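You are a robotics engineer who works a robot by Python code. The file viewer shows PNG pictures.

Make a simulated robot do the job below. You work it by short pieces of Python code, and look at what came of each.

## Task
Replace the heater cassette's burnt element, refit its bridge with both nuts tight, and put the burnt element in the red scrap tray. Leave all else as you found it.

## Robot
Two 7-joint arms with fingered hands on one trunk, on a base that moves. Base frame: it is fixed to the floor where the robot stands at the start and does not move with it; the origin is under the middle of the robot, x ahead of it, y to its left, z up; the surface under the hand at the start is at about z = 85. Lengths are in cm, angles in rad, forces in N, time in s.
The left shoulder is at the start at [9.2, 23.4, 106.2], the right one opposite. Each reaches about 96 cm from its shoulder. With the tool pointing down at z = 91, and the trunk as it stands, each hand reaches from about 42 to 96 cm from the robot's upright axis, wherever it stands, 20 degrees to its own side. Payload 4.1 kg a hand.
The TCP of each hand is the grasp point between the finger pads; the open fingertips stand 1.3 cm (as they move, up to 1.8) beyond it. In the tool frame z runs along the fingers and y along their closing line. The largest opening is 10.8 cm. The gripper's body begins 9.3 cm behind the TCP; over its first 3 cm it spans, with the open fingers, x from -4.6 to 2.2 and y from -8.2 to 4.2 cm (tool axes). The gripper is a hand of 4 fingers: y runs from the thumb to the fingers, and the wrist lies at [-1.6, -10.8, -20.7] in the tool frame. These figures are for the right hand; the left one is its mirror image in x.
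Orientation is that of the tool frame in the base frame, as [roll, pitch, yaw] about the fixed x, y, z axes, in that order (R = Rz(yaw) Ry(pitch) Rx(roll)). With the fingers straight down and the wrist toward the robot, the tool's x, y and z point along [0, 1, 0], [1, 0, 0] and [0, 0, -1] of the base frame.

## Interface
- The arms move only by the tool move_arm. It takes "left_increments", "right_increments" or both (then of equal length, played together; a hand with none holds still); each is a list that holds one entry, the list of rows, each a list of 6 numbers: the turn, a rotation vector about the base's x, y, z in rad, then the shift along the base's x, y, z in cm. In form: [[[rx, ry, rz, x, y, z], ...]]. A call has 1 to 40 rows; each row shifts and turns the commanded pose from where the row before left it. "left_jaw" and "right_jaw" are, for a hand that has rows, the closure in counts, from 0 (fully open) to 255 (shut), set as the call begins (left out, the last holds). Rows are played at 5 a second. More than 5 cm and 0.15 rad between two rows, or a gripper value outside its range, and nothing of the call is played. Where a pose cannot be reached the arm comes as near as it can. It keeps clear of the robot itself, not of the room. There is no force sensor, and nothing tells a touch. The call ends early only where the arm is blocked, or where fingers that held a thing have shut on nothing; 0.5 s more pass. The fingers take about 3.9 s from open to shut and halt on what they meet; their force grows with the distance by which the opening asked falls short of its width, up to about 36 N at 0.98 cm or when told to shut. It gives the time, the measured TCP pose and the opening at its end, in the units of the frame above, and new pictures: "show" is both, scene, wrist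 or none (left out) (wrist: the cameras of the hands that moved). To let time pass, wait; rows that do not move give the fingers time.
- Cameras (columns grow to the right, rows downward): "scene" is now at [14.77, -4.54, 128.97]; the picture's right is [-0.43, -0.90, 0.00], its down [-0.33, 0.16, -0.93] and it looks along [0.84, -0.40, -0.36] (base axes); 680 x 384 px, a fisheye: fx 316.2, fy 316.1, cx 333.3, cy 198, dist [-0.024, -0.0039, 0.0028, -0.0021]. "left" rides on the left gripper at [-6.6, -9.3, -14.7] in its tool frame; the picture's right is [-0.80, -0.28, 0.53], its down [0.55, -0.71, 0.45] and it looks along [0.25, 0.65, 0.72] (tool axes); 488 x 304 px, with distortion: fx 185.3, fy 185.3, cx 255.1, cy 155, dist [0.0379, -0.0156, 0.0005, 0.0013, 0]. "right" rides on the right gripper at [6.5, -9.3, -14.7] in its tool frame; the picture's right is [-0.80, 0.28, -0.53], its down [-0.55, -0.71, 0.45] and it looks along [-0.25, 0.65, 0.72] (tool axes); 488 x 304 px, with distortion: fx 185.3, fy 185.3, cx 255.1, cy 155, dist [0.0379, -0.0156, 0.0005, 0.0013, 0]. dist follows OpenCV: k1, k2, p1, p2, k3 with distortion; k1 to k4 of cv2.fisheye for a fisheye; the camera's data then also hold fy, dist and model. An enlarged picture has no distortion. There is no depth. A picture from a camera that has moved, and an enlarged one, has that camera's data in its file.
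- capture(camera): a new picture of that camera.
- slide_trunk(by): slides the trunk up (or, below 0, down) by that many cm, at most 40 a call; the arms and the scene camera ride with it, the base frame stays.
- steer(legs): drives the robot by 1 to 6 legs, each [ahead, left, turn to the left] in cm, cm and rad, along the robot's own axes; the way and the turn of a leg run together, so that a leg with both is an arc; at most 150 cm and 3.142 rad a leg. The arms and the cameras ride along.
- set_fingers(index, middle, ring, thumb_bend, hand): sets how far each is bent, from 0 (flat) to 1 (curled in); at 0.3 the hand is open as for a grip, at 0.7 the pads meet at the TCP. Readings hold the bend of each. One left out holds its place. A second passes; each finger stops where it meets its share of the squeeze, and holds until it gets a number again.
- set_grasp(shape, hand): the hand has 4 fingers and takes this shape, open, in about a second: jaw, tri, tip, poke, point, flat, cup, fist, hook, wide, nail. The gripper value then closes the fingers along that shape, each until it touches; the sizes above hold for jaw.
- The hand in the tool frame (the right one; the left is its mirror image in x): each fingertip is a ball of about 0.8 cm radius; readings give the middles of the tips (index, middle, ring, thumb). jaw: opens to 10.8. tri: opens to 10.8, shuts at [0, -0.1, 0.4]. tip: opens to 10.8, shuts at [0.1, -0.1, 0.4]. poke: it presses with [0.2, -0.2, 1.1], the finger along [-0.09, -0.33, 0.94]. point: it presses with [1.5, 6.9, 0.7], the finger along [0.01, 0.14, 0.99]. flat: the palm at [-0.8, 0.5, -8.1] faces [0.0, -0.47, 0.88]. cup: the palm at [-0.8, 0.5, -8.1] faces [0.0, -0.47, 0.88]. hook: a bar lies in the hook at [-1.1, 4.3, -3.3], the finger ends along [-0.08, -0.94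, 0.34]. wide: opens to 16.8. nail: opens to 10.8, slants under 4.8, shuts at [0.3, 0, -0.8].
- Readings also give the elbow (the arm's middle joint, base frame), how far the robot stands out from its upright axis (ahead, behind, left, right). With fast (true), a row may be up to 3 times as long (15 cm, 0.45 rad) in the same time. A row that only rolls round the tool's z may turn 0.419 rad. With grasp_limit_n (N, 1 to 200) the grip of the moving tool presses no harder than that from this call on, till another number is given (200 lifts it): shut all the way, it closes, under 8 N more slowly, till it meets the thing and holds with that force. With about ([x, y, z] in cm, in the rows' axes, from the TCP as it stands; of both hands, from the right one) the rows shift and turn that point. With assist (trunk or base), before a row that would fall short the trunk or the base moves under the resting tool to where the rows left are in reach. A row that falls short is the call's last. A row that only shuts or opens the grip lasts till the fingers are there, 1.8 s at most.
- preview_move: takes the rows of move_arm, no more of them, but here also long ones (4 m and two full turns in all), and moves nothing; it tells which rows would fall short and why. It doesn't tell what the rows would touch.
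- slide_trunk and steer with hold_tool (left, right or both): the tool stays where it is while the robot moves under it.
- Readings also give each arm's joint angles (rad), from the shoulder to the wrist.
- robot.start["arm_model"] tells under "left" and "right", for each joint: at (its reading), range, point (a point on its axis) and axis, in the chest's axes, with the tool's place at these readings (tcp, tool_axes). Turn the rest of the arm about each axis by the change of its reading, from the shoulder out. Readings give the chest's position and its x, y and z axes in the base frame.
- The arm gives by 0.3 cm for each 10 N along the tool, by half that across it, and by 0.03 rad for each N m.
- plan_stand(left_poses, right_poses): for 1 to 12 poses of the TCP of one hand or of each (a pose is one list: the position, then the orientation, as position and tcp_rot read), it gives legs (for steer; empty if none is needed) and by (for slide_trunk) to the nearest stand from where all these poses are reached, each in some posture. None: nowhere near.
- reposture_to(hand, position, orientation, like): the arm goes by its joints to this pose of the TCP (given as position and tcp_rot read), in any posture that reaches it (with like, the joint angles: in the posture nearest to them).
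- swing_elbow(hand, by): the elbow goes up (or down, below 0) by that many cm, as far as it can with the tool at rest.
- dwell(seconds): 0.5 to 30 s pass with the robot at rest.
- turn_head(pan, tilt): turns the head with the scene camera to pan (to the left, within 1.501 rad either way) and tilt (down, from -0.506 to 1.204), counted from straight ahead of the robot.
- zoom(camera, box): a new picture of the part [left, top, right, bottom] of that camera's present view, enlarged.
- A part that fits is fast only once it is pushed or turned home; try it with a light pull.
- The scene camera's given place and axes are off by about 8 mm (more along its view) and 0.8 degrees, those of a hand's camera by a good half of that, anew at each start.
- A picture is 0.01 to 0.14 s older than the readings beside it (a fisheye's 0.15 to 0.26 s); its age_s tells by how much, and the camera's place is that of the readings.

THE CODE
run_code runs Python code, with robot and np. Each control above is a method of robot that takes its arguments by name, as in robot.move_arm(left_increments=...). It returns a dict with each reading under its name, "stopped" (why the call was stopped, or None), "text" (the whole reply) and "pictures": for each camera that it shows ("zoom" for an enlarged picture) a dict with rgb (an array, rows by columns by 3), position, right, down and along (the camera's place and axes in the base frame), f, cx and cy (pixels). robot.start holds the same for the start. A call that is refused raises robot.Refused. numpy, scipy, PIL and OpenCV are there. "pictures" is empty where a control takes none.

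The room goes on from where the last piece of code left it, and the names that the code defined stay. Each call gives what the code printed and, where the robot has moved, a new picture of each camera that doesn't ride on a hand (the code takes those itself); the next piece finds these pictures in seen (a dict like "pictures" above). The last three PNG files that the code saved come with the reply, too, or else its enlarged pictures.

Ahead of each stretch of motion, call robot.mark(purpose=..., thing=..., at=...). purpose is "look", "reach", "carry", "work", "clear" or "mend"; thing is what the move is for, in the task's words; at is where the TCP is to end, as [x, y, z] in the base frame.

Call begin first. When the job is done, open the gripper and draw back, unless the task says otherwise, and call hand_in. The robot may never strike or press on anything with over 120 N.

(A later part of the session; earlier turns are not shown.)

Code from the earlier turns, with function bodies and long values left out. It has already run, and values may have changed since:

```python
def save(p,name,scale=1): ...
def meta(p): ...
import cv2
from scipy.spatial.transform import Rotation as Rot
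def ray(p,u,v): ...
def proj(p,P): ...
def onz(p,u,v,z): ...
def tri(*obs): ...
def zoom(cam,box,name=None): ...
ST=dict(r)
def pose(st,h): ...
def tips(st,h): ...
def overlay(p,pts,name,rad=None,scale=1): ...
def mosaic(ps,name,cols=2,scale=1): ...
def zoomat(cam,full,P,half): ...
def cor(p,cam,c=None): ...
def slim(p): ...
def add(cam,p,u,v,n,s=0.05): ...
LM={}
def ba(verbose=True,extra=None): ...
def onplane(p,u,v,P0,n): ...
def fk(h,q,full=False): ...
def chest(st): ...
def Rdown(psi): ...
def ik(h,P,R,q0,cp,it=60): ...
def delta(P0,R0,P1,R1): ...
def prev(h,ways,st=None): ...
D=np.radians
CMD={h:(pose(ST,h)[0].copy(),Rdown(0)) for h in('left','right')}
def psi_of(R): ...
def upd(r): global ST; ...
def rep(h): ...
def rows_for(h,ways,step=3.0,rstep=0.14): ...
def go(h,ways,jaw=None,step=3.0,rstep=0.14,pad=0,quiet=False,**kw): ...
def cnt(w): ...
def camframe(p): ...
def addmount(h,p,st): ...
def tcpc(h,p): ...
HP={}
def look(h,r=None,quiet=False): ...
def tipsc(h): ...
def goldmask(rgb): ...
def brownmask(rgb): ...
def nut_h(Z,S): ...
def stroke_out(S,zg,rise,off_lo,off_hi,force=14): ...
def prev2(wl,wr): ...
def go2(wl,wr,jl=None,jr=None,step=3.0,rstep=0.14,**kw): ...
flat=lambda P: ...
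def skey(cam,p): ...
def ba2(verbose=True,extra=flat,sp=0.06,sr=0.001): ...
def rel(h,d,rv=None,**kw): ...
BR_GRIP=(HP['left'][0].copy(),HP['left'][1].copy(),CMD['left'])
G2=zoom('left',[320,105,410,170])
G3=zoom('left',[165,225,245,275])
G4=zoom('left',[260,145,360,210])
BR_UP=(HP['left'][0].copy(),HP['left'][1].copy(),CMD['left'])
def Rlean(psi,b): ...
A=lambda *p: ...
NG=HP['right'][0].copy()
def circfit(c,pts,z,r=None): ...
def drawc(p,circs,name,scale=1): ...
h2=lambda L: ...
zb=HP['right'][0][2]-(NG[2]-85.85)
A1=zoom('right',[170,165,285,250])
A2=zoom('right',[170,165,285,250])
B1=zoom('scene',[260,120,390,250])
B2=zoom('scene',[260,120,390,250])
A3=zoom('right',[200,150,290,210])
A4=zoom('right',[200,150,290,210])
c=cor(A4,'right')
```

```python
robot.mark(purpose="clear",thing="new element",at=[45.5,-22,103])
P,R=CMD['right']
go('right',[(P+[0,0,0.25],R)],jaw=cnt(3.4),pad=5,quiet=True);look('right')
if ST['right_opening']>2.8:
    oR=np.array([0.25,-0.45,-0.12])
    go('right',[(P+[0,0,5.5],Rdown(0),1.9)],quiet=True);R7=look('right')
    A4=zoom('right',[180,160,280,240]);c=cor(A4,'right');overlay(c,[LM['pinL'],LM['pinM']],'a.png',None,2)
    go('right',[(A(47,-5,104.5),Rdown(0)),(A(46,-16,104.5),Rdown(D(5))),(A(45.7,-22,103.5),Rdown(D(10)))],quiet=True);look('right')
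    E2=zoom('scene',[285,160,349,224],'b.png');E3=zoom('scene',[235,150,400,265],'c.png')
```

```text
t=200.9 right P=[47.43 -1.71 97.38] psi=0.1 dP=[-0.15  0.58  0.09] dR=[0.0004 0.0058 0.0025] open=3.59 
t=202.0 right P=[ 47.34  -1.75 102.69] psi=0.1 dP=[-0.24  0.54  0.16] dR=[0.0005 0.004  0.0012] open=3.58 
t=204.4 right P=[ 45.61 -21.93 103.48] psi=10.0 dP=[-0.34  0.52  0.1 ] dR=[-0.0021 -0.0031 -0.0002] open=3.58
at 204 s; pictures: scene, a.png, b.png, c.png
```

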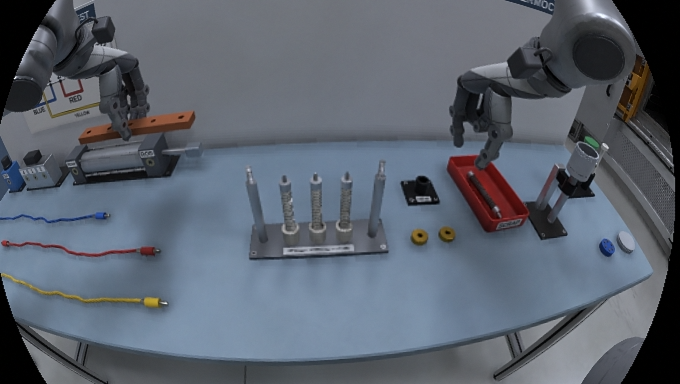

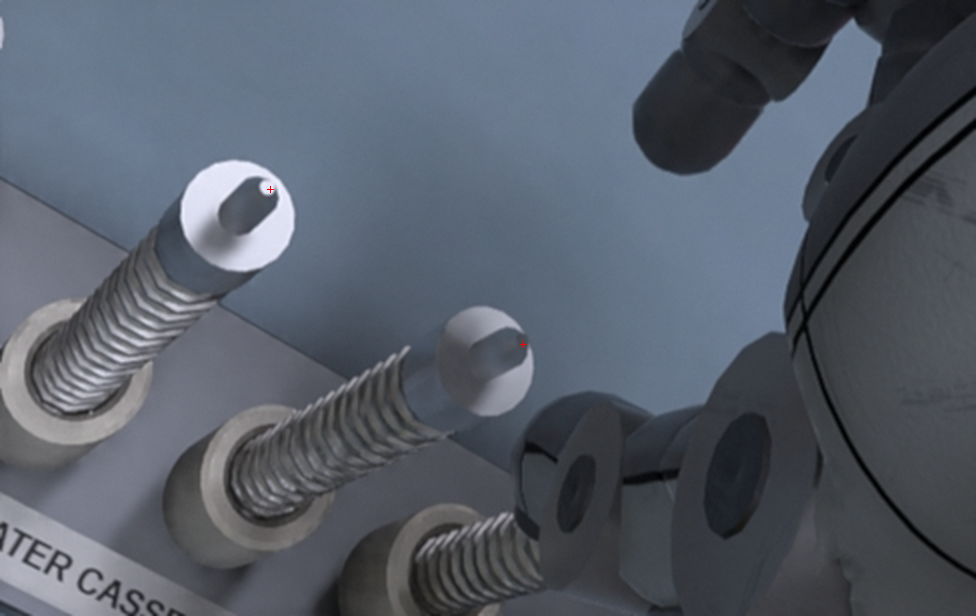

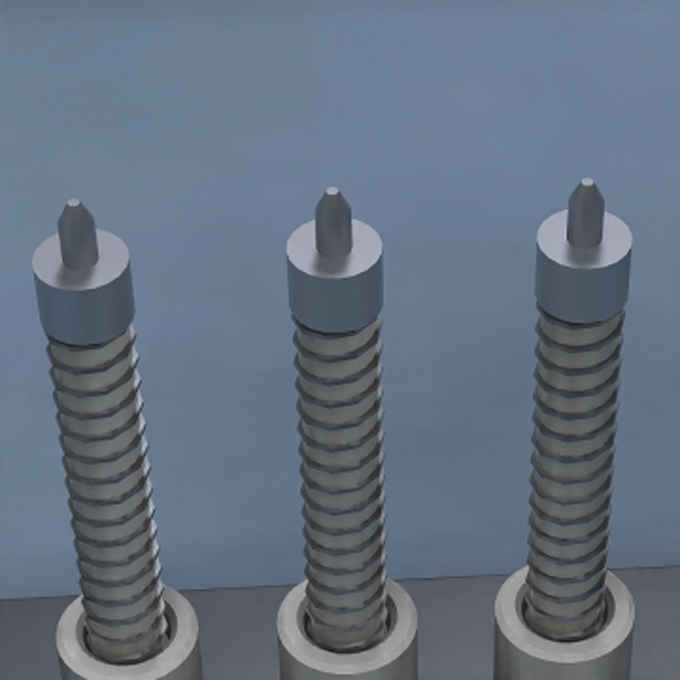

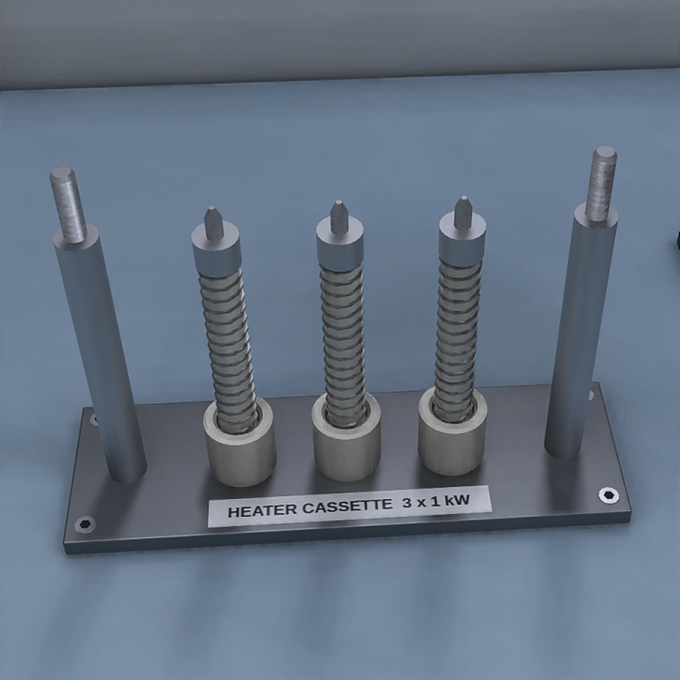

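```python
robot.mark(purpose="carry",thing="bridge",at=[float(v) for v in BR_GRIP[0]])
Pu,Ru=BR_UP[2]
go('left',[([50,10,106],Ru),(Pu+[0.3,1.0,2.2],Ru,2.4),(Pu+[0.03,-0.08,0],Ru,0.8)],step=3.2,quiet=True);L5=look('left')
print('grip',BR_GRIP[0],'rot diff',np.round(Rot.from_matrix(HP['left'][1]@BR_GRIP[1].T).as_rotvec(),4))
J1=zoom('left',[215,150,315,250]);J2=zoom('left',[320,105,410,170]);J3=zoom('left',[165,225,245,275]);J4=zoom('left',[260,145,360,210])
mosaic([J1,J2,J3,J4],'a.png')
B3=zoom('scene',[225,125,405,215],'c.png')
```

```text
t=207.7 left P=[ 47.32  -2.33 102.6 ] psi=-0.4 dP=[-0.15  0.15  0.27] dR=[ 0.0007 -0.0012  0.0029] open=2.49 
grip [47.35630003 -2.31803768 99.02196603] rot diff [ 0.0013 -0.0041  0.0069]
at 208 s; pictures: scene, a.png, c.png
```

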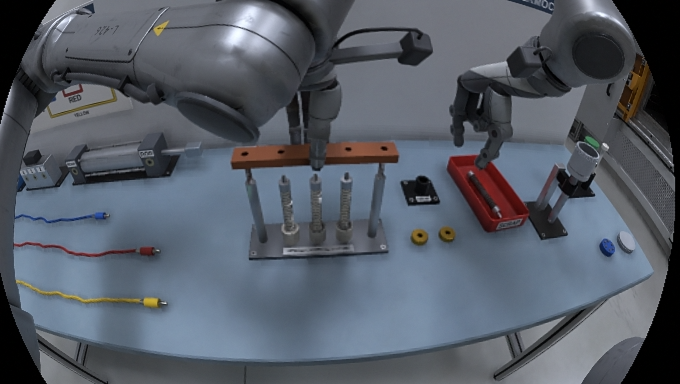

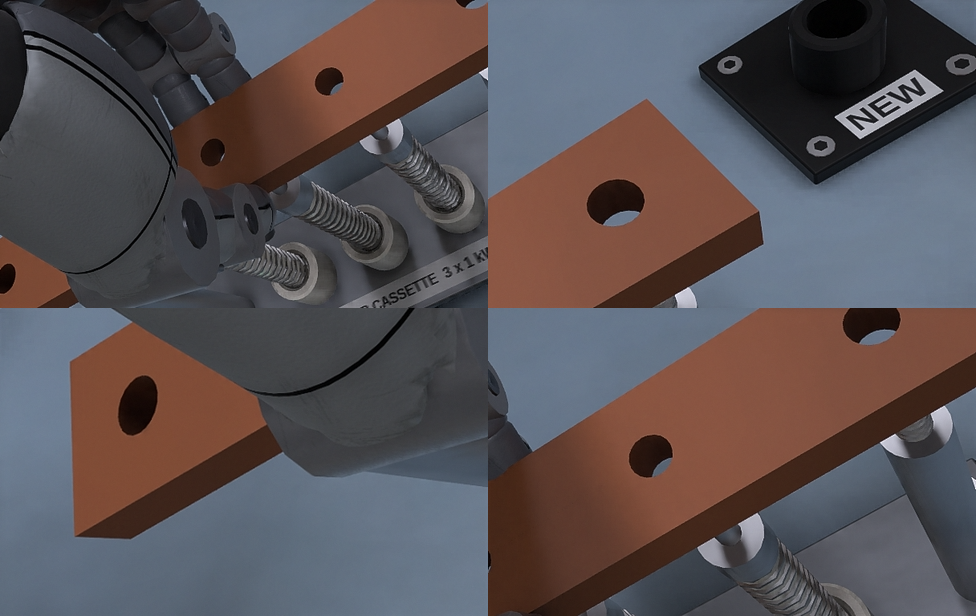

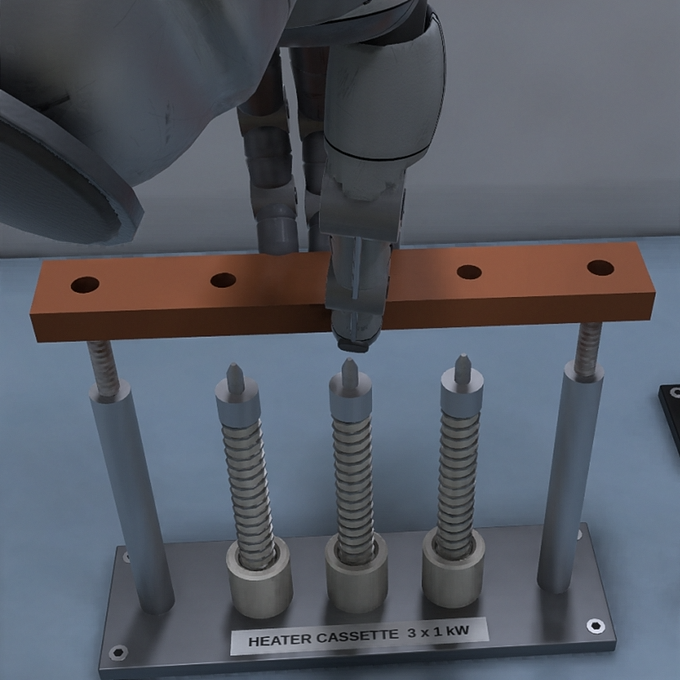

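```python
def screw(cam,full,n):
    z=zoomat(cam,cor(full,cam),LM[n],(40,25) if cam!='scene' else 28)
    u,v=proj(cor(z,cam),LM[n]);g=cv2.cvtColor(z['rgb'],cv2.COLOR_RGB2GRAY).astype(np.float32)
    dep=(LM[n]-z['position'])@z['along'];s=z['f']/dep
    resp=cv2.GaussianBlur(g,(0,0),0.26*s)-cv2.GaussianBlur(g,(0,0),0.10*s)
    w=int(0.28*s);u0,v0=int(round(u)),int(round(v));sub=resp[v0-w:v0+w+1,u0-w:u0+w+1]
    j,i=np.unravel_index(np.argmax(sub),sub.shape);u1,v1=u0-w+i,v0-w+j
    w=int(0.35*s);sub=g[v1-w:v1+w+1,u1-w:u1+w+1];th=(g[v1,u1]+np.percentile(sub,85))/2
    nlab,lab=cv2.connectedComponents((sub<th).astype(np.uint8));m=lab==lab[w,w];yy,xx=np.nonzero(m)
    ok=not(m[0].any() or m[-1].any() or m[:,0].any() or m[:,-1].any())
    return z,u1-w+xx.mean(),v1-w+yy.mean(),ok,(u,v)
def addscrews(cam,names):
    full=robot.capture(camera=cam)['pictures'][cam]
    for n in names:
        try:
            z,u,v,ok,pr=screw(cam,full,n);print(cam,n,ok,np.round([u-pr[0],v-pr[1]],1))
            if ok: add(cam,z,u,v,n,0.02)
        except Exception as e: print(n,'fail',e)
addscrews('left',['cFL','cFR','nFL','nFR','nBL']);addscrews('scene',['cFL','cFR','nFL','nFR','nBL'])
J2=zoom('left',[320,105,410,170]);J3=zoom('left',[165,225,245,275])
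K1=zoom('scene',[222,130,278,186]);K2=zoom('scene',[355,125,411,181])
def hole(z,u,v,w):
    rgb=z['rgb'].astype(float);u,v=int(u),int(v);sub=rgb[v-w:v+w+1,u-w:u+w+1]
    ring=np.concatenate([sub[0],sub[-1],sub[:,0],sub[:,-1]]);bg=np.median(ring,0)
    m=(np.linalg.norm(sub-bg,axis=2)>0.33*np.linalg.norm(bg)).astype(np.uint8)
    m=cv2.morphologyEx(m,cv2.MORPH_CLOSE,np.ones((5,5),np.uint8))
    cs,_=cv2.findContours(m,cv2.RETR_EXTERNAL,cv2.CHAIN_APPROX_NONE)
    c=max(cs,key=lambda c:cv2.pointPolygonTest(c,(w,w),True));(x,y),ax,an=cv2.fitEllipse(c)
    print('hole',round(u-w+x,1),round(v-w+y,1),np.round(ax,1));return u-w+x,v-w+y
hl=LM['studL']*[1,1,0]+[0,0,102.8];hr=LM['studR']*[1,1,0]+[0,0,102.8]
add('left',J2,*hole(J2,128,203,38),'hR1',0.02);add('left',J3,*hole(J3,138,97,38),'hL1',0.02)
add('scene',K1,*hole(K1,*proj(cor(K1,'scene'),hl),42),'hL1',0.02);add('scene',K2,*hole(K2,*proj(cor(K2,'scene'),hr),42),'hR1',0.02)
add('left',G2,596-488,160,'studR',0.02);add('left',G2,813-488,89,'nFL',0.02);add('left',G2,715-488,8,'nBL',0.02);add('left',G3,67.5,388-308,'studL',0.02);add('left',G4,652-488,461-308,'pinR',0.02)
add('scene',B3,236,365,'pinL');add('scene',B3,463,356,'pinR')
ba2();mosaic([K1,K2],'c.png')
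print(LM['hL1']-LM['studL'],LM['hR1']-LM['studR'])
```

```text
left cFL True [ 0.8 -3.5]
left cFR True [ 0.7 -5.4]
left nFL True [-0.9 -5.2]
left nFR True [-0.9 -5.7]
left nBL True [-1.3 -5.1]
scene cFL True [-1.  -1.5]
scene cFR True [0.7 0.2]
scene nFL True [ 1.3 -0.8]
scene nFR True [ 1.8 -0.3]
scene nBL False [ 14.6 -11.2]
hole 127.1 202.3 [45.1 57.5]
hole 137.4 96.9 [35.5 61. ]
hole 304.4 314.5 [36.  64.1]
hole 345.9 310.8 [34.3 60.5]
scene [-0.0565, -0.1041, 0.4219, -0.0008, 0.0017, -0.0132]
left [-0.5306, -0.3394, 0.4786, 0.0004, 0.0093, -0.008]
right [0.1327, -0.2029, 0.4502, -0.0054, 0.0107, -0.0077]
{'brFL': [45.88, 8.52, 99.22], 'brFR': [45.66, -12.25, 99.19], 'cBL': [50.09, 8.31, 85.8], 'cBR': [49.85, -12.12, 85.8], 'cFL': [44.72, 8.39, 85.86], 'cFR': [44.47, -12.03, 85.86], 'hL1': [47.13, 6.9, 102.84], 'hR1': [47.15, -10.71, 102.63], 'nBL': [59.47, -19.63, 85.86], 'nBR': [59.4, -24.4, 85.91], 'nFL': [54.67, -19.58, 85.86], 'nFR': [54.61, -24.38, 85.86], 'ntip': [57.04, -22.02, 98.98], 'nutL': [45.69, -18.51, 86.31], 'nutR': [45.7, -23.62, 86.3], 'pinL': [47.32, 2.31, 98.98], 'pinM': [47.28, -1.87, 98.98], 'pinR': [47.22, -6.07, 98.99], 'studL': [47.39, 6.93, 100.69], 'studR': [47.17, -10.68, 100.68]}
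scene [14.52, -0.97, 125.25] [ 0.03 -0.02  0.01] [-0.0005 -0.0011 -0.0003]
right [47.34, -29.13, 132.77] [-0.06 -0.05 -0.01] [-0.0009  0.0005 -0.0002]
left [54.82, 15.63, 125.97] [ 0.01  0.04 -0.01] [ 0.0004 -0.0002 -0.    ]
right [45.48, -6.39, 126.04] [-0.02 -0.05 -0.  ] [-0.     -0.0002  0.0011]
scene [14.5, -0.86, 125.22] [-0.    0.01  0.02] [ 0.0002  0.0001 -0.    ]
right [54.12, -1.76, 120.11] [0.01 0.01 0.02] [-0.0001 -0.0003 -0.0002]
scene [14.52, -0.78, 125.28] [-0.    0.02  0.  ] [ 0.0002 -0.      0.0002]
right [58.2, -12.52, 115.65] [ 0.01 -0.08  0.02] [ 0.0005 -0.0001 -0.    ]
right [36.25, -13.44, 118.98] [-0.07  0.02 -0.07] [-0.      0.0006 -0.0002]
scene [14.52, -0.89, 125.25] [-0.02 -0.01 -0.01] [-0.      0.0002 -0.0001]
right [57.25, 1.31, 117.72] [ 0.   -0.   -0.02] [-0.0004  0.0005 -0.0005]
left [42.99, 4.14, 123.02] [-0.05 -0.09 -0.05] [-0.0005  0.0005 -0.    ]
left [37.78, -8.94, 116.61] [0.15 0.   0.07] [-0.0003 -0.0009  0.0005]
scene [14.41, -1.02, 125.3] [-0.02  0.   -0.02] [ 0.0002  0.0004 -0.0001]
right [35.3, -13.73, 101.32] [ 0.03 -0.    0.02] [-0.     -0.0002  0.    ]
left [37.87, -8.86, 117.26] [-0.03  0.04 -0.03] [ 0.001   0.0014 -0.0009]
scene [14.44, -1.04, 125.26] [ 0.02  0.01 -0.  ] [-0.0001  0.0003  0.0004]
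left [37.92, -8.76, 113.73] [0.01 0.02 0.04] [-0.0008 -0.0009  0.0005]
[('s', 'tip', 0.22), ('s', 'tip', 0.18), ('s', 'tip', 0.06), ('s', 'tip', 0.05), ('s', 'tip', 0.07), ('s', 'tip', 0.05), ('s', 'tip', 0.24), ('r', 'tip', 0.06), ('r', 'tip', 0.14), ('r', 'tip', 0.1), ('l', 'tip', 0.24), ('l', 'tip', 0.08), ('l', 'tip', 0.19), ('r', 'tip', 0.16), ('l', 'tip', 0.12), ('s', 'tip', 0.08), ('s', 'tip', 0.26), ('s', 'tip', 0.27), ('s', 'tip', 0.3), ('r', 'tip', 0.2), ('r', 'tip', 0.14), ('r', 'tip', 0.16), ('s', 'pinL', 0.06), ('s', 'pinR', 0.05)]
[-0.25811684 -0.02968063  2.14116917] [-0.0199239  -0.02975154  1.95247521]
at 208 s; pictures: c.png
```

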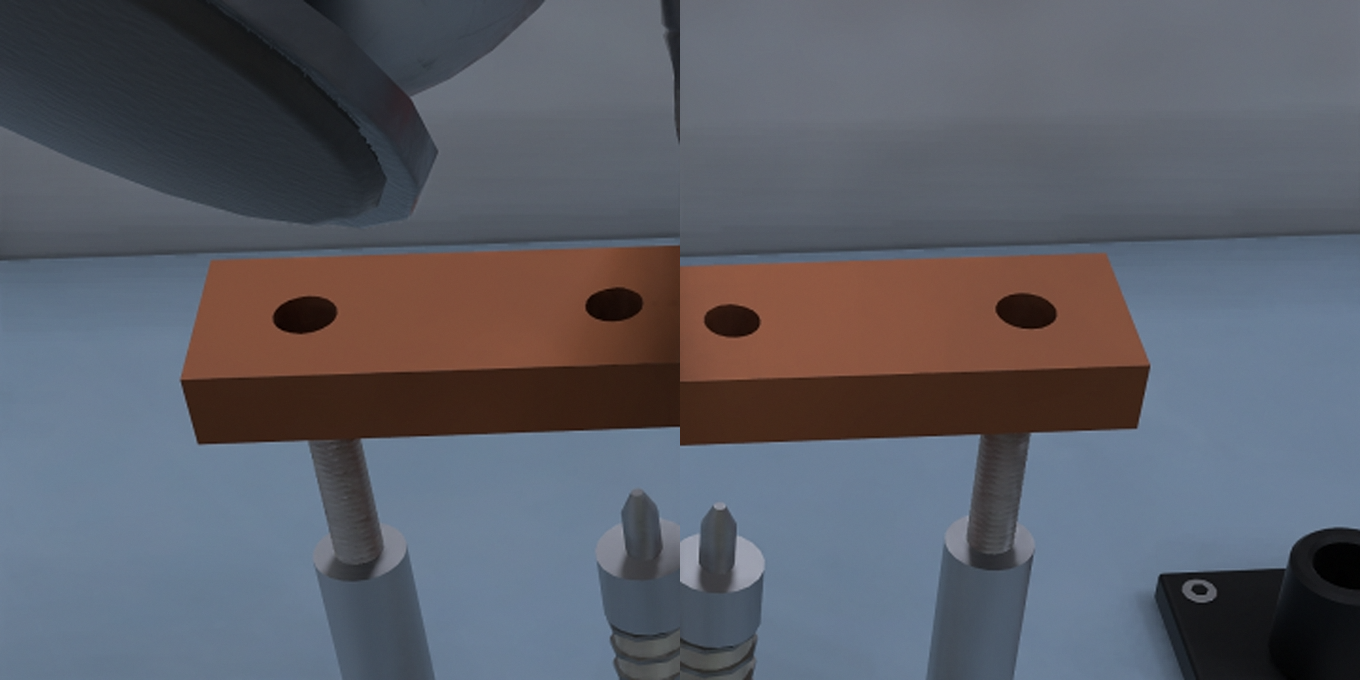

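```python
rel('left',[0.12,0.03,-0.6],[-0.008,0.002,-0.0097],step=0.3)
def holes(tag,zt):
    addscrews('left',['cFL','cFR','nFL','nBL']);addscrews('scene',['cFL','cFR','nFL'])
    J2=zoom('left',[320,105,410,170]);J3=zoom('left',[165,225,245,275])
    K1=zoom('scene',[222,133,278,189]);K2=zoom('scene',[355,128,411,184])
    hl=LM['studL']*[1,1,0]+[0,0,zt];hr=LM['studR']*[1,1,0]+[0,0,zt]
    add('left',J2,*hole(J2,128,203,38),'hR'+tag,0.02);add('left',J3,*hole(J3,138,97,38),'hL'+tag,0.02)
    add('scene',K1,*hole(K1,*proj(cor(K1,'scene'),hl),42),'hL'+tag,0.02);add('scene',K2,*hole(K2,*proj(cor(K2,'scene'),hr),42),'hR'+tag,0.02)
    ba2(False);mosaic([K1,K2],'c.png')
    print(np.round(LM['hL'+tag]-LM['studL'],2),np.round(LM['hR'+tag]-LM['studR'],2))
holes('2',102.15)
```

```text
t=208.8 left P=[ 47.46  -2.3  101.9 ] psi=-1.0 dP=[-0.13  0.15  0.17] dR=[-0.0003 -0.0015  0.0013] open=2.43 
left cFL True [ 1.9 -1. ]
left cFR True [1.8 0.2]
left nFL True [ 1.8 -0.8]
left nBL True [ 1.7 -1.2]
scene cFL True [ 1.3 -1.5]
scene cFR True [ 1.4 -0.2]
scene nFL True [ 1.7 -0.6]
hole 131.4 206.9 [45.4 57.6]
hole 136.3 92.6 [35.7 61. ]
hole 316.6 314.6 [35.6 63.2]
hole 342.9 315.6 [34.4 59.9]
[ 0.07 -0.04  1.44] [-0.04 -0.02  1.38]
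at 209 s; pictures: scene, c.png
```

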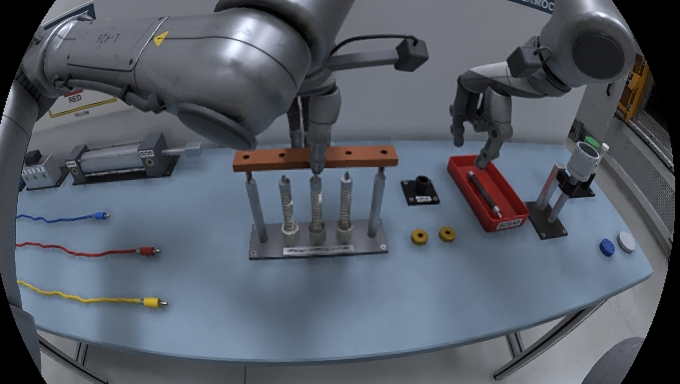

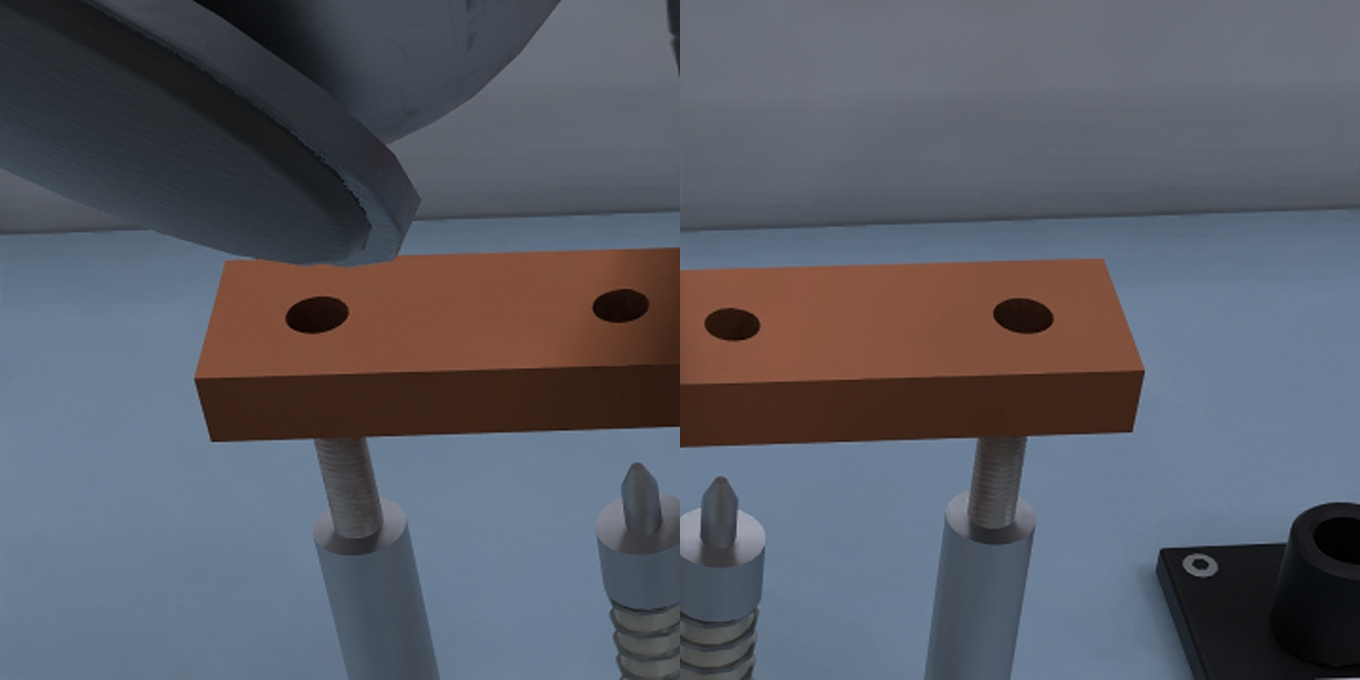

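```python
robot.mark(purpose="work",thing="bridge",at=[float(v) for v in BR_GRIP[0]])
rel('left',[-0.01,0.03,-1.1],[-0.002,0,0.004],step=0.22)
J1=zoom('left',[215,150,315,250]);J2=zoom('left',[320,105,410,170]);J3=zoom('left',[165,225,245,275]);J4=zoom('left',[260,145,360,210])
mosaic([J1,J2,J3,J4],'a.png')
B3=zoom('scene',[225,125,405,215],'c.png')
```

```text
t=210.5 left P=[ 47.42  -2.28 100.66] psi=-1.0 dP=[-0.16  0.14  0.02] dR=[ 0.0032 -0.0004 -0.0028] open=2.43
at 211 s; pictures: scene, a.png, c.png
```

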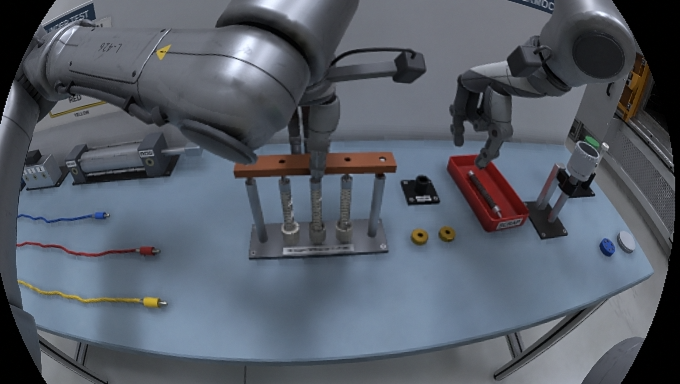

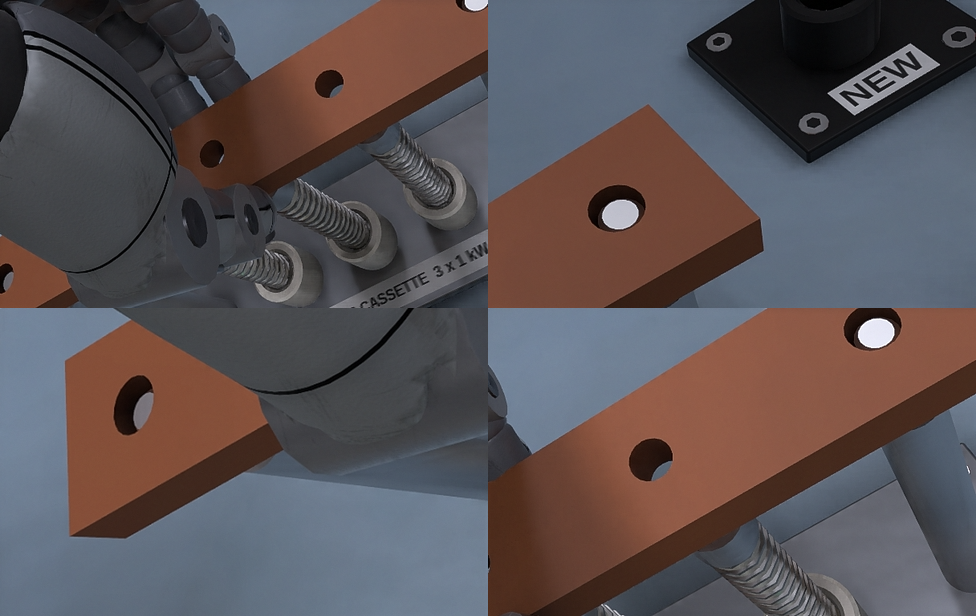

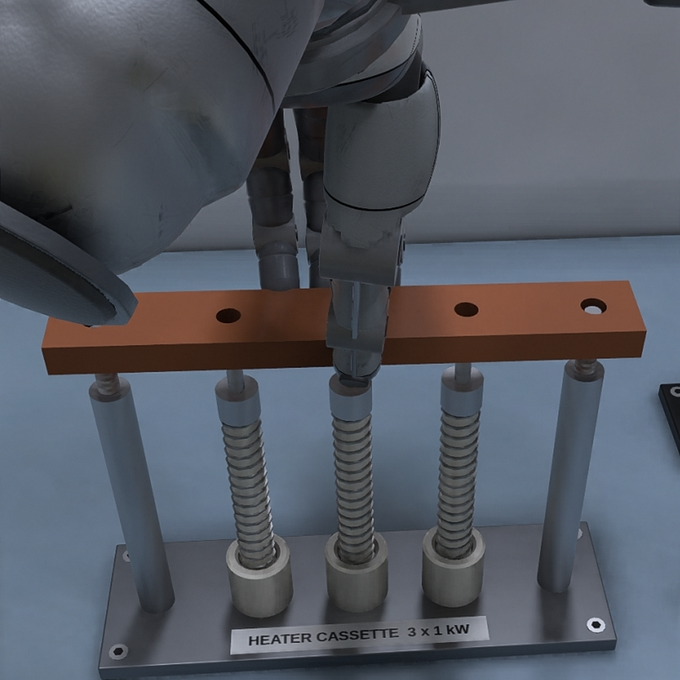

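```python
rel('left',[0,0,-1.9],step=0.3)
J1=zoom('left',[215,150,315,250]);J2=zoom('left',[320,105,410,170]);J3=zoom('left',[165,225,245,275]);J4=zoom('left',[260,145,360,210])
mosaic([J1,J2,J3,J4],'a.png')
B3=zoom('scene',[230,110,400,260],'c.png')
```

```text
t=212.4 left P=[47.42 -2.38 99.02] psi=-0.9 dP=[-0.16  0.05  0.29] dR=[ 0.002  -0.0008 -0.0014] open=2.41
at 212 s; pictures: scene, a.png, c.png
```

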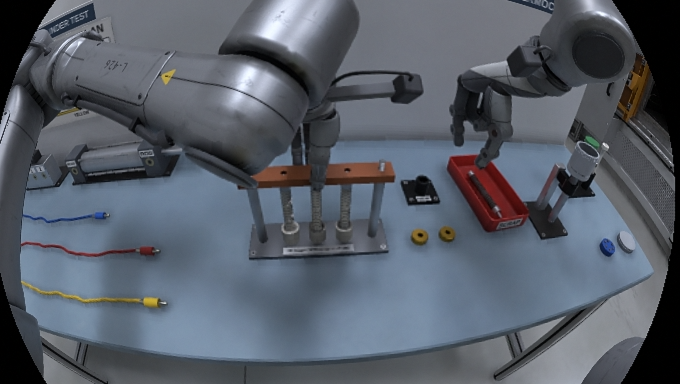

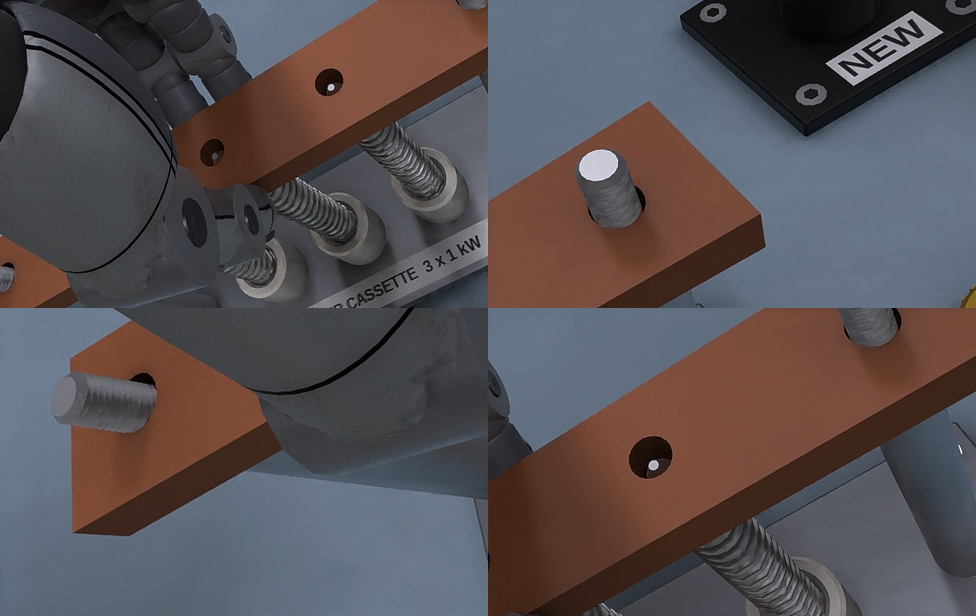

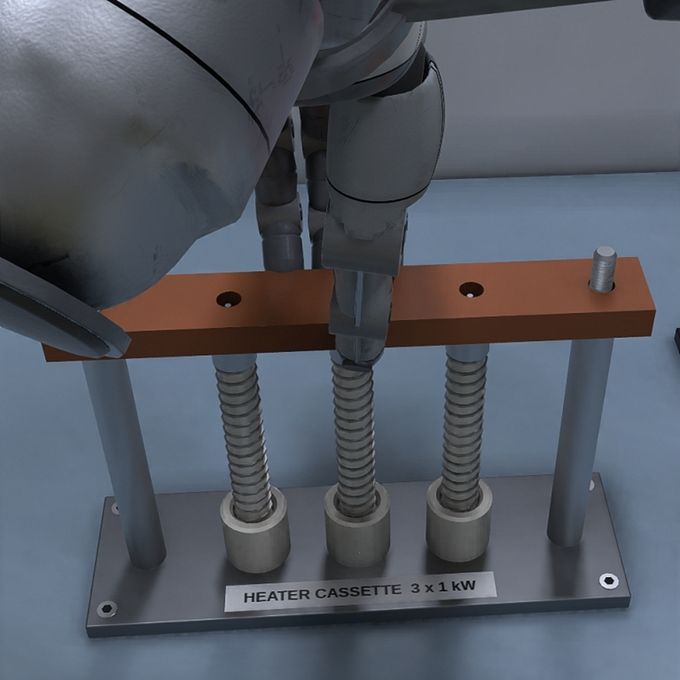

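```python
robot.mark(purpose="clear",thing="bridge",at=[60,34,111])
P,R=CMD['left']
go('left',[(P+[0,0,0.15],R)],jaw=cnt(5.0),pad=5,quiet=True);look('left')
assert ST['left_opening']>4.2
robot.mark(purpose="reach",thing="left nut",at=[45.65,-18.5,86.4])
r=upd(robot.set_grasp(shape='tri',hand='right'));look('right');oR=CMD['right'][0]-HP['right'][0]
go2([(P+[0,0,4],R,2),(P+[0.5,2,7],R),([51,12,109],Rdown(0),3.5),([60,34,111],Rdown(0),3.5)],
    [(A(45.7,-19.5,96),Rdown(D(10)),1.1),(A(45.65,-18.55,89),Rdown(D(10)),1.2)],jr=cnt(4.4))
R7=look('right');look('left')
A5=zoom('right',[200,165,295,235]);overlay(cor(A5,'right'),[LM['nutL']],'a.png',None,2)
B3=zoom('scene',[225,140,415,270],'c.png')
```

```text
t=213.8 left P=[47.44 -2.36 99.04] psi=-0.9 dP=[-0.14  0.06  0.15] dR=[ 0.003  -0.0006 -0.0014] open=4.93 
t=214.7 right P=[ 45.63 -22.04 103.47] psi=10.0 dP=[-0.32  0.41  0.09] dR=[-0.     -0.0035  0.0001] open=10.24 
t=219.0 right P=[ 45.85 -18.31  89.08] psi=10.0 dP=[-0.12  0.65  0.16] dR=[-0.0018 -0.0028  0.0002] open=4.49 
t=219.0 left P=[ 60.09  34.11 111.33] psi=-0.0 dP=[0.09 0.11 0.33] dR=[-0.0014 -0.0028 -0.0006] open=5.0
at 219 s; pictures: scene, a.png, c.png
```

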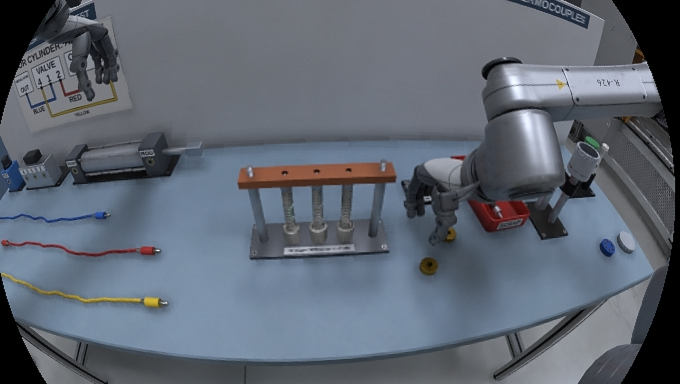

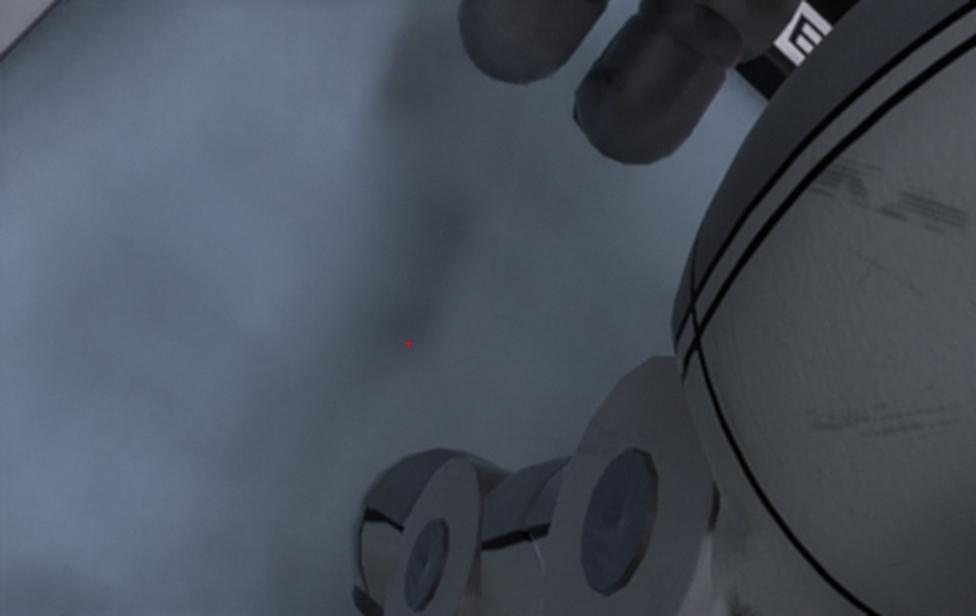

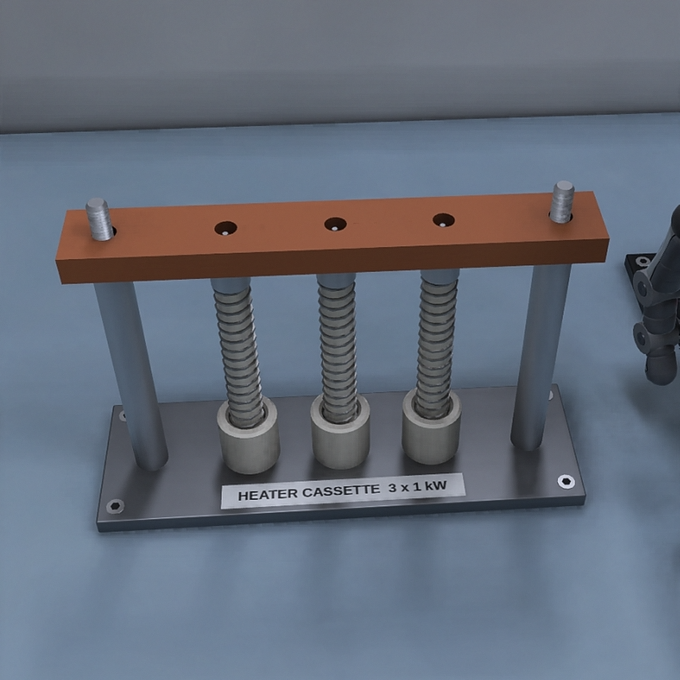

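```python
print(ST['text'])
S3=robot.capture(camera='scene')['pictures']['scene']
B4=zoom('scene',[385,190,485,290],'c.png')
save(R7,'b.png',2)
print(onz(cor(S3,'scene'),428.5,264.5,86.35))
```

```text
time_s: 219.0
left_position: [60.16, 34.11, 111.35]
left_tcp_rot: [3.139, 0.001, 1.571]
left_opening: 5.0
left_shape: jaw
left_bend: [0.51, 0.52, 0.51, 0.53]
left_fingertips: [[-0.91, 3.31, 0.41], [0.95, 3.24, 0.35], [2.7, 3.28, -0.03], [0.25, -3.27, 0.32]]
left_joint angles: [1.555, 1.515, -0.956, 2.042, 1.525, -1.47, 0.93]
left_elbow: [25.05, 56.42, 118.33]
right_position: [45.72, -18.45, 89.07]
right_tcp_rot: [3.139, 0.004, 1.747]
right_opening: 4.49
right_shape: tri
right_bend: [0.54, 0.54, 0.95, 0.53]
right_fingertips: [[0.84, 3.01, 0.38], [-0.97, 2.97, 0.42], [-2.76, -0.83, -5.85], [-0.19, -2.99, 0.27]]
right_joint angles: [1.963, 1.37, -1.785, 2.41, -1.96, 1.035, -1.716]
right_elbow: [28.8, -51.67, 124.06]
left joints allow a turn about the tool's z of: [2.094, -2.618]
right joints allow a turn about the tool's z of: [5.411, -0.698]
trunk travel left (down, up): [-55.1, 38.9]
robot x, y, heading: [-0.25, -0.06, 0.005]
stands out: [67.2, 28.9, 63.6, 59.4]
chest position: [0.39, -0.02, 104.35]
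chest axes: [[1.0, 0.0, -0.0034], [0.0, 1.0, -0.0003], [0.0034, 0.0003, 1.0]]
head pan, tilt: [-0.098, 0.75]
[ 39.85032345 -18.13461757  86.35      ]
at 219 s; pictures: c.png, b.png
```

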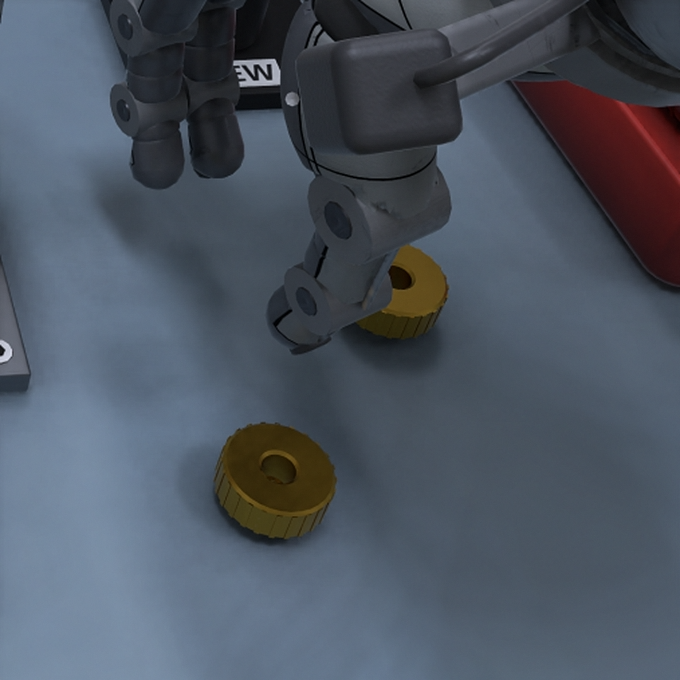

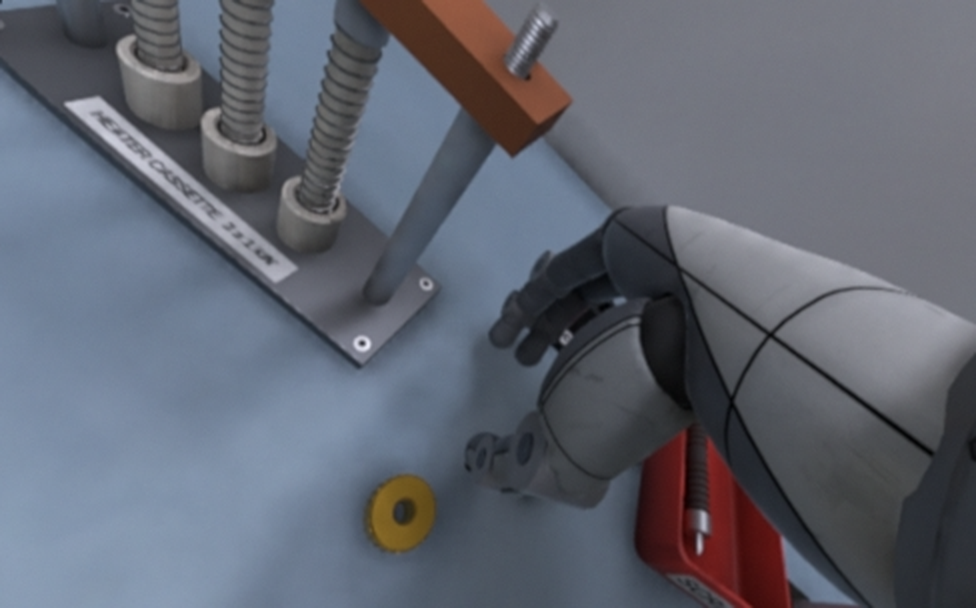

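```python
A5=zoom('right',[160,228,240,286]);save(A5,'a.png',2)
for a in (10,-10,-30,-45):
    x=prev('right',[([40,-18.6,89],Rdown(D(a))),([40,-18.6,86.3],Rdown(D(a))),([40,-18.6,95],Rdown(D(a))),([42,-15,104],Rdown(D(a)))]);print(a,x['text'].split('\n')[0][:260])
    q,e,m,el=ik('right',[40,-18.6,86.3],Rdown(D(a)),ST['right_joint angles'],chest(ST)[0]);print(np.round(q,2),round(e,3))
```

```text
10 right hand would fall short: row 1, 2, 3 (row 1: joint 4 at its end (1 is at the shoulder); short by 1.8 cm and 0.0 rad; another posture of the arm reaches the last pose; with assist the robot looks for a place from which the rows are in reach)
[ 1.95  1.35 -1.82  2.49 -2.09  1.1  -1.49] 0.176
-10 right hand would fall short: row 1, 2, 3 (row 1: joint 4 at its end (1 is at the shoulder); short by 2.3 cm and 0.14 rad; another posture of the arm reaches the last pose; with assist the robot looks for a place from which the rows are in reach)
[ 2.01  1.15 -1.84  2.49 -2.03  1.33 -1.05] 0.153
-30 every row is in reach
[ 1.99  1.01 -1.81  2.49 -1.87  1.51 -0.72] 0.029
-45 every row is in reach
[ 1.91  0.95 -1.73  2.44 -1.75  1.65 -0.53] 0.0
at 219 s; pictures: scene, a.png
```

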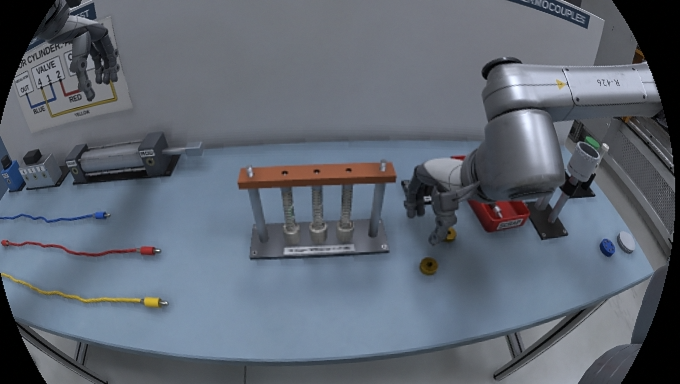

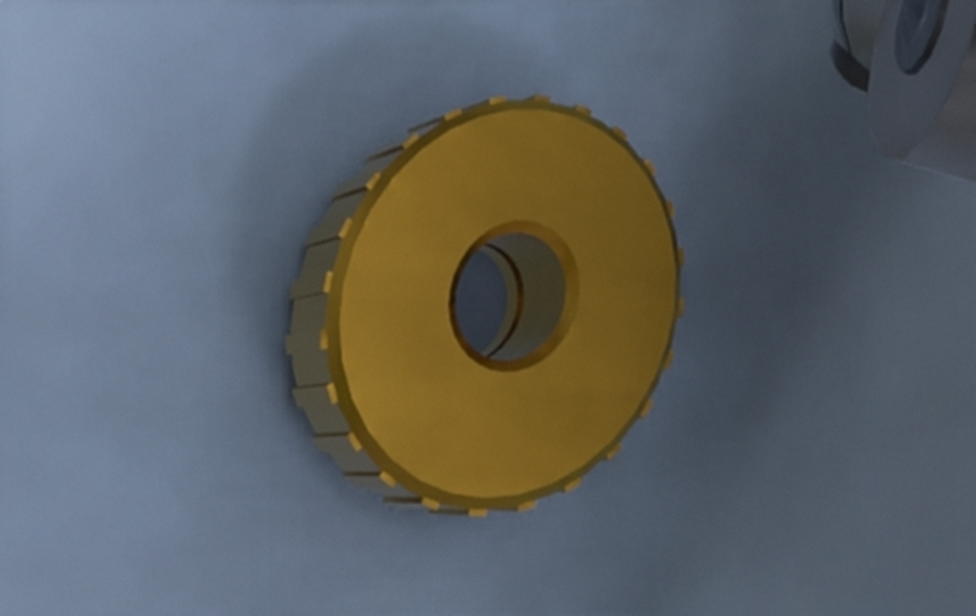

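```python
N,e=tri((cor(B4,'scene'),279,466),(cor(A5,'right'),256.8,147.8));print(N,e)
print(circfit(cor(A5,'right'),h2([(540,97),(652,163),(685,305),(618,457),(478,517),(349,442),(320,340),(368,180)]),86.25))
NL=onz(cor(A5,'right'),256.8,147.8,86.37);print(NL)
robot.mark(purpose="reach",thing="left nut",at=[float(NL[0]),float(NL[1]),86.4])
oR=np.array([0.2,-0.55,-0.13])
ways=[(A(43.2,-18.3,89.8),Rdown(D(-22))),(A(NL[0],NL[1],88.6),Rdown(D(-45)))]
rows,_=rows_for('right',ways);x=robot.preview_move(right_increments=[rows]);print(x['text'][:100])
if 'every row' in x['text']:
    go('right',ways,quiet=True);R7=look('right')
    A5=zoom('right',[200,165,295,235]);overlay(cor(A5,'right'),[NL],'a.png',None,2)
    B4=zoom('scene',[385,200,485,300],'c.png')
```

```text
[ 39.83 -18.2   86.43] [0.08, 0.08]
(array([ 39.884, -18.166,   1.46 ]), 0.014)
[ 39.86851063 -18.14461101  86.37      ]
every row is in reach
right fingertips at the last pose, as now bent (base frame): [[42.6, -19.7, 88
t=221.5 right P=[ 39.82 -18.27  88.62] psi=-44.6 dP=[-0.25  0.42  0.15] dR=[-0.0011  0.0033  0.0069] open=4.49
at 222 s; pictures: scene, a.png, c.png
```

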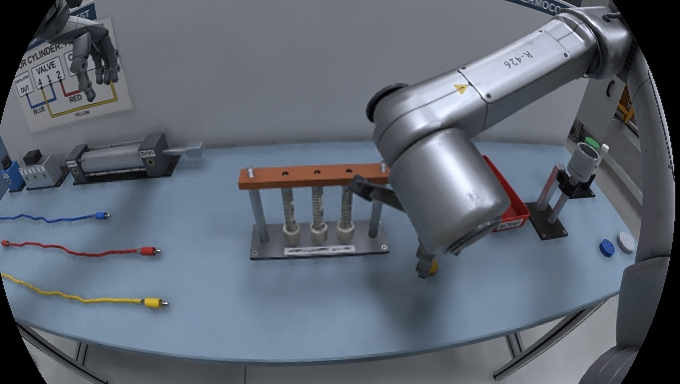

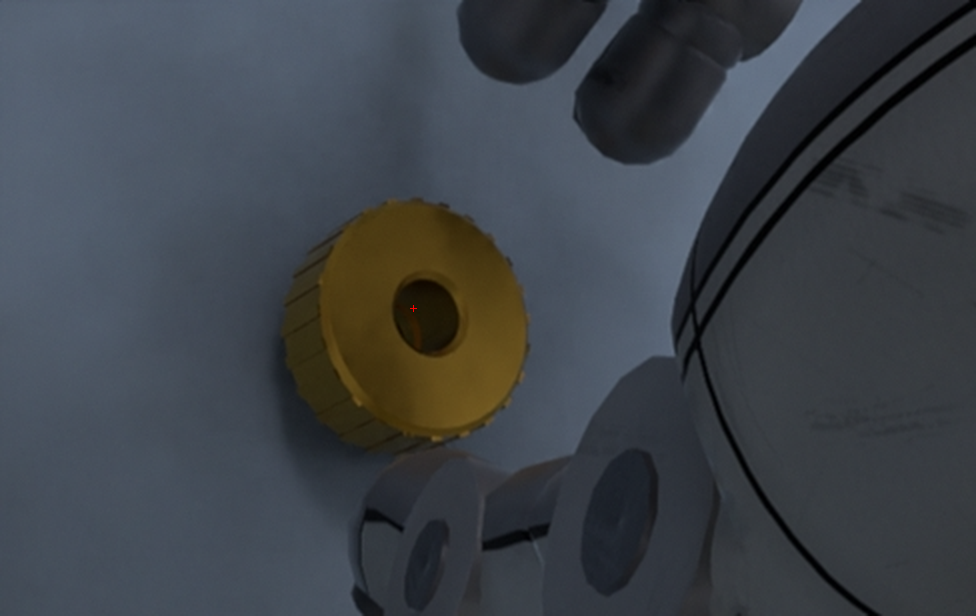

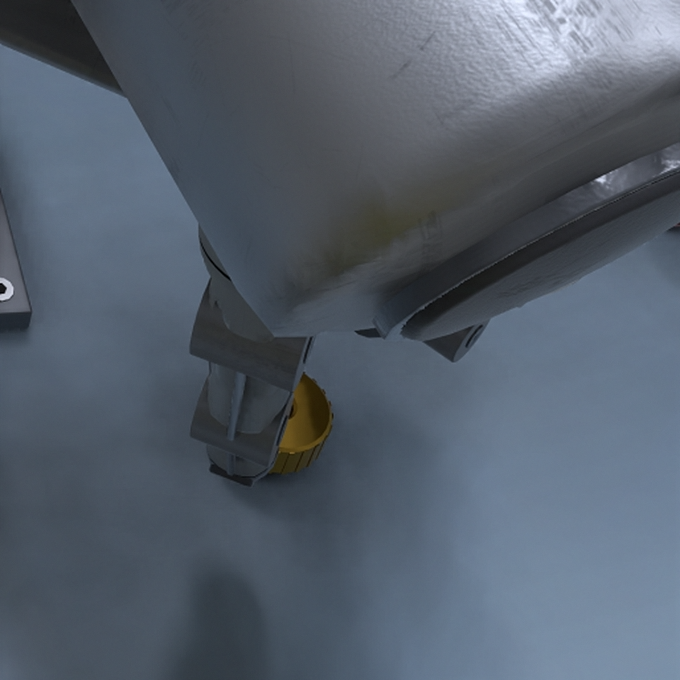

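```python
print(tri((cor(A5,'right'),215,156.8),(cor(S3,'scene'),*proj(cor(S3,'scene'),N))))
N2=onz(cor(A5,'right'),215,156.8,86.45);print(N2)
P,R,_=HP['right'];d=N2-P;d[2]=86.47-P[2];print(d)
rel('right',d,step=0.75)
A1=zoom('right',[205,160,295,220])
go('right',[],jaw=cnt(1.4),grasp_limit_n=14,pad=1,quiet=True);look('right');print(ST['right_fingertips'])
A2=zoom('right',[205,160,295,220]);mosaic([A1,A2],'a.png',scale=1.4)
```

```text
(array([ 39.71, -18.13,  86.65]), [0.03, 0.03])
[ 39.73581216 -18.28853417  86.45      ]
[-0.08084178 -0.01481414 -2.14522106]
t=222.6 right P=[ 39.64 -18.22  86.47] psi=-44.6 dP=[-0.35  0.49  0.14] dR=[-0.0016  0.005   0.0065] open=4.49 
t=224.1 right P=[ 39.63 -18.24  86.46] psi=-44.6 dP=[-0.36  0.47  0.13] dR=[-0.0015  0.0052  0.0068] open=2.45 
[[1.03, 1.94, 0.3], [-1.0, 1.71, 0.36], [-2.64, -0.83, -6.51], [0.01, -1.78, 0.2]]
at 224 s; pictures: scene, a.png
```

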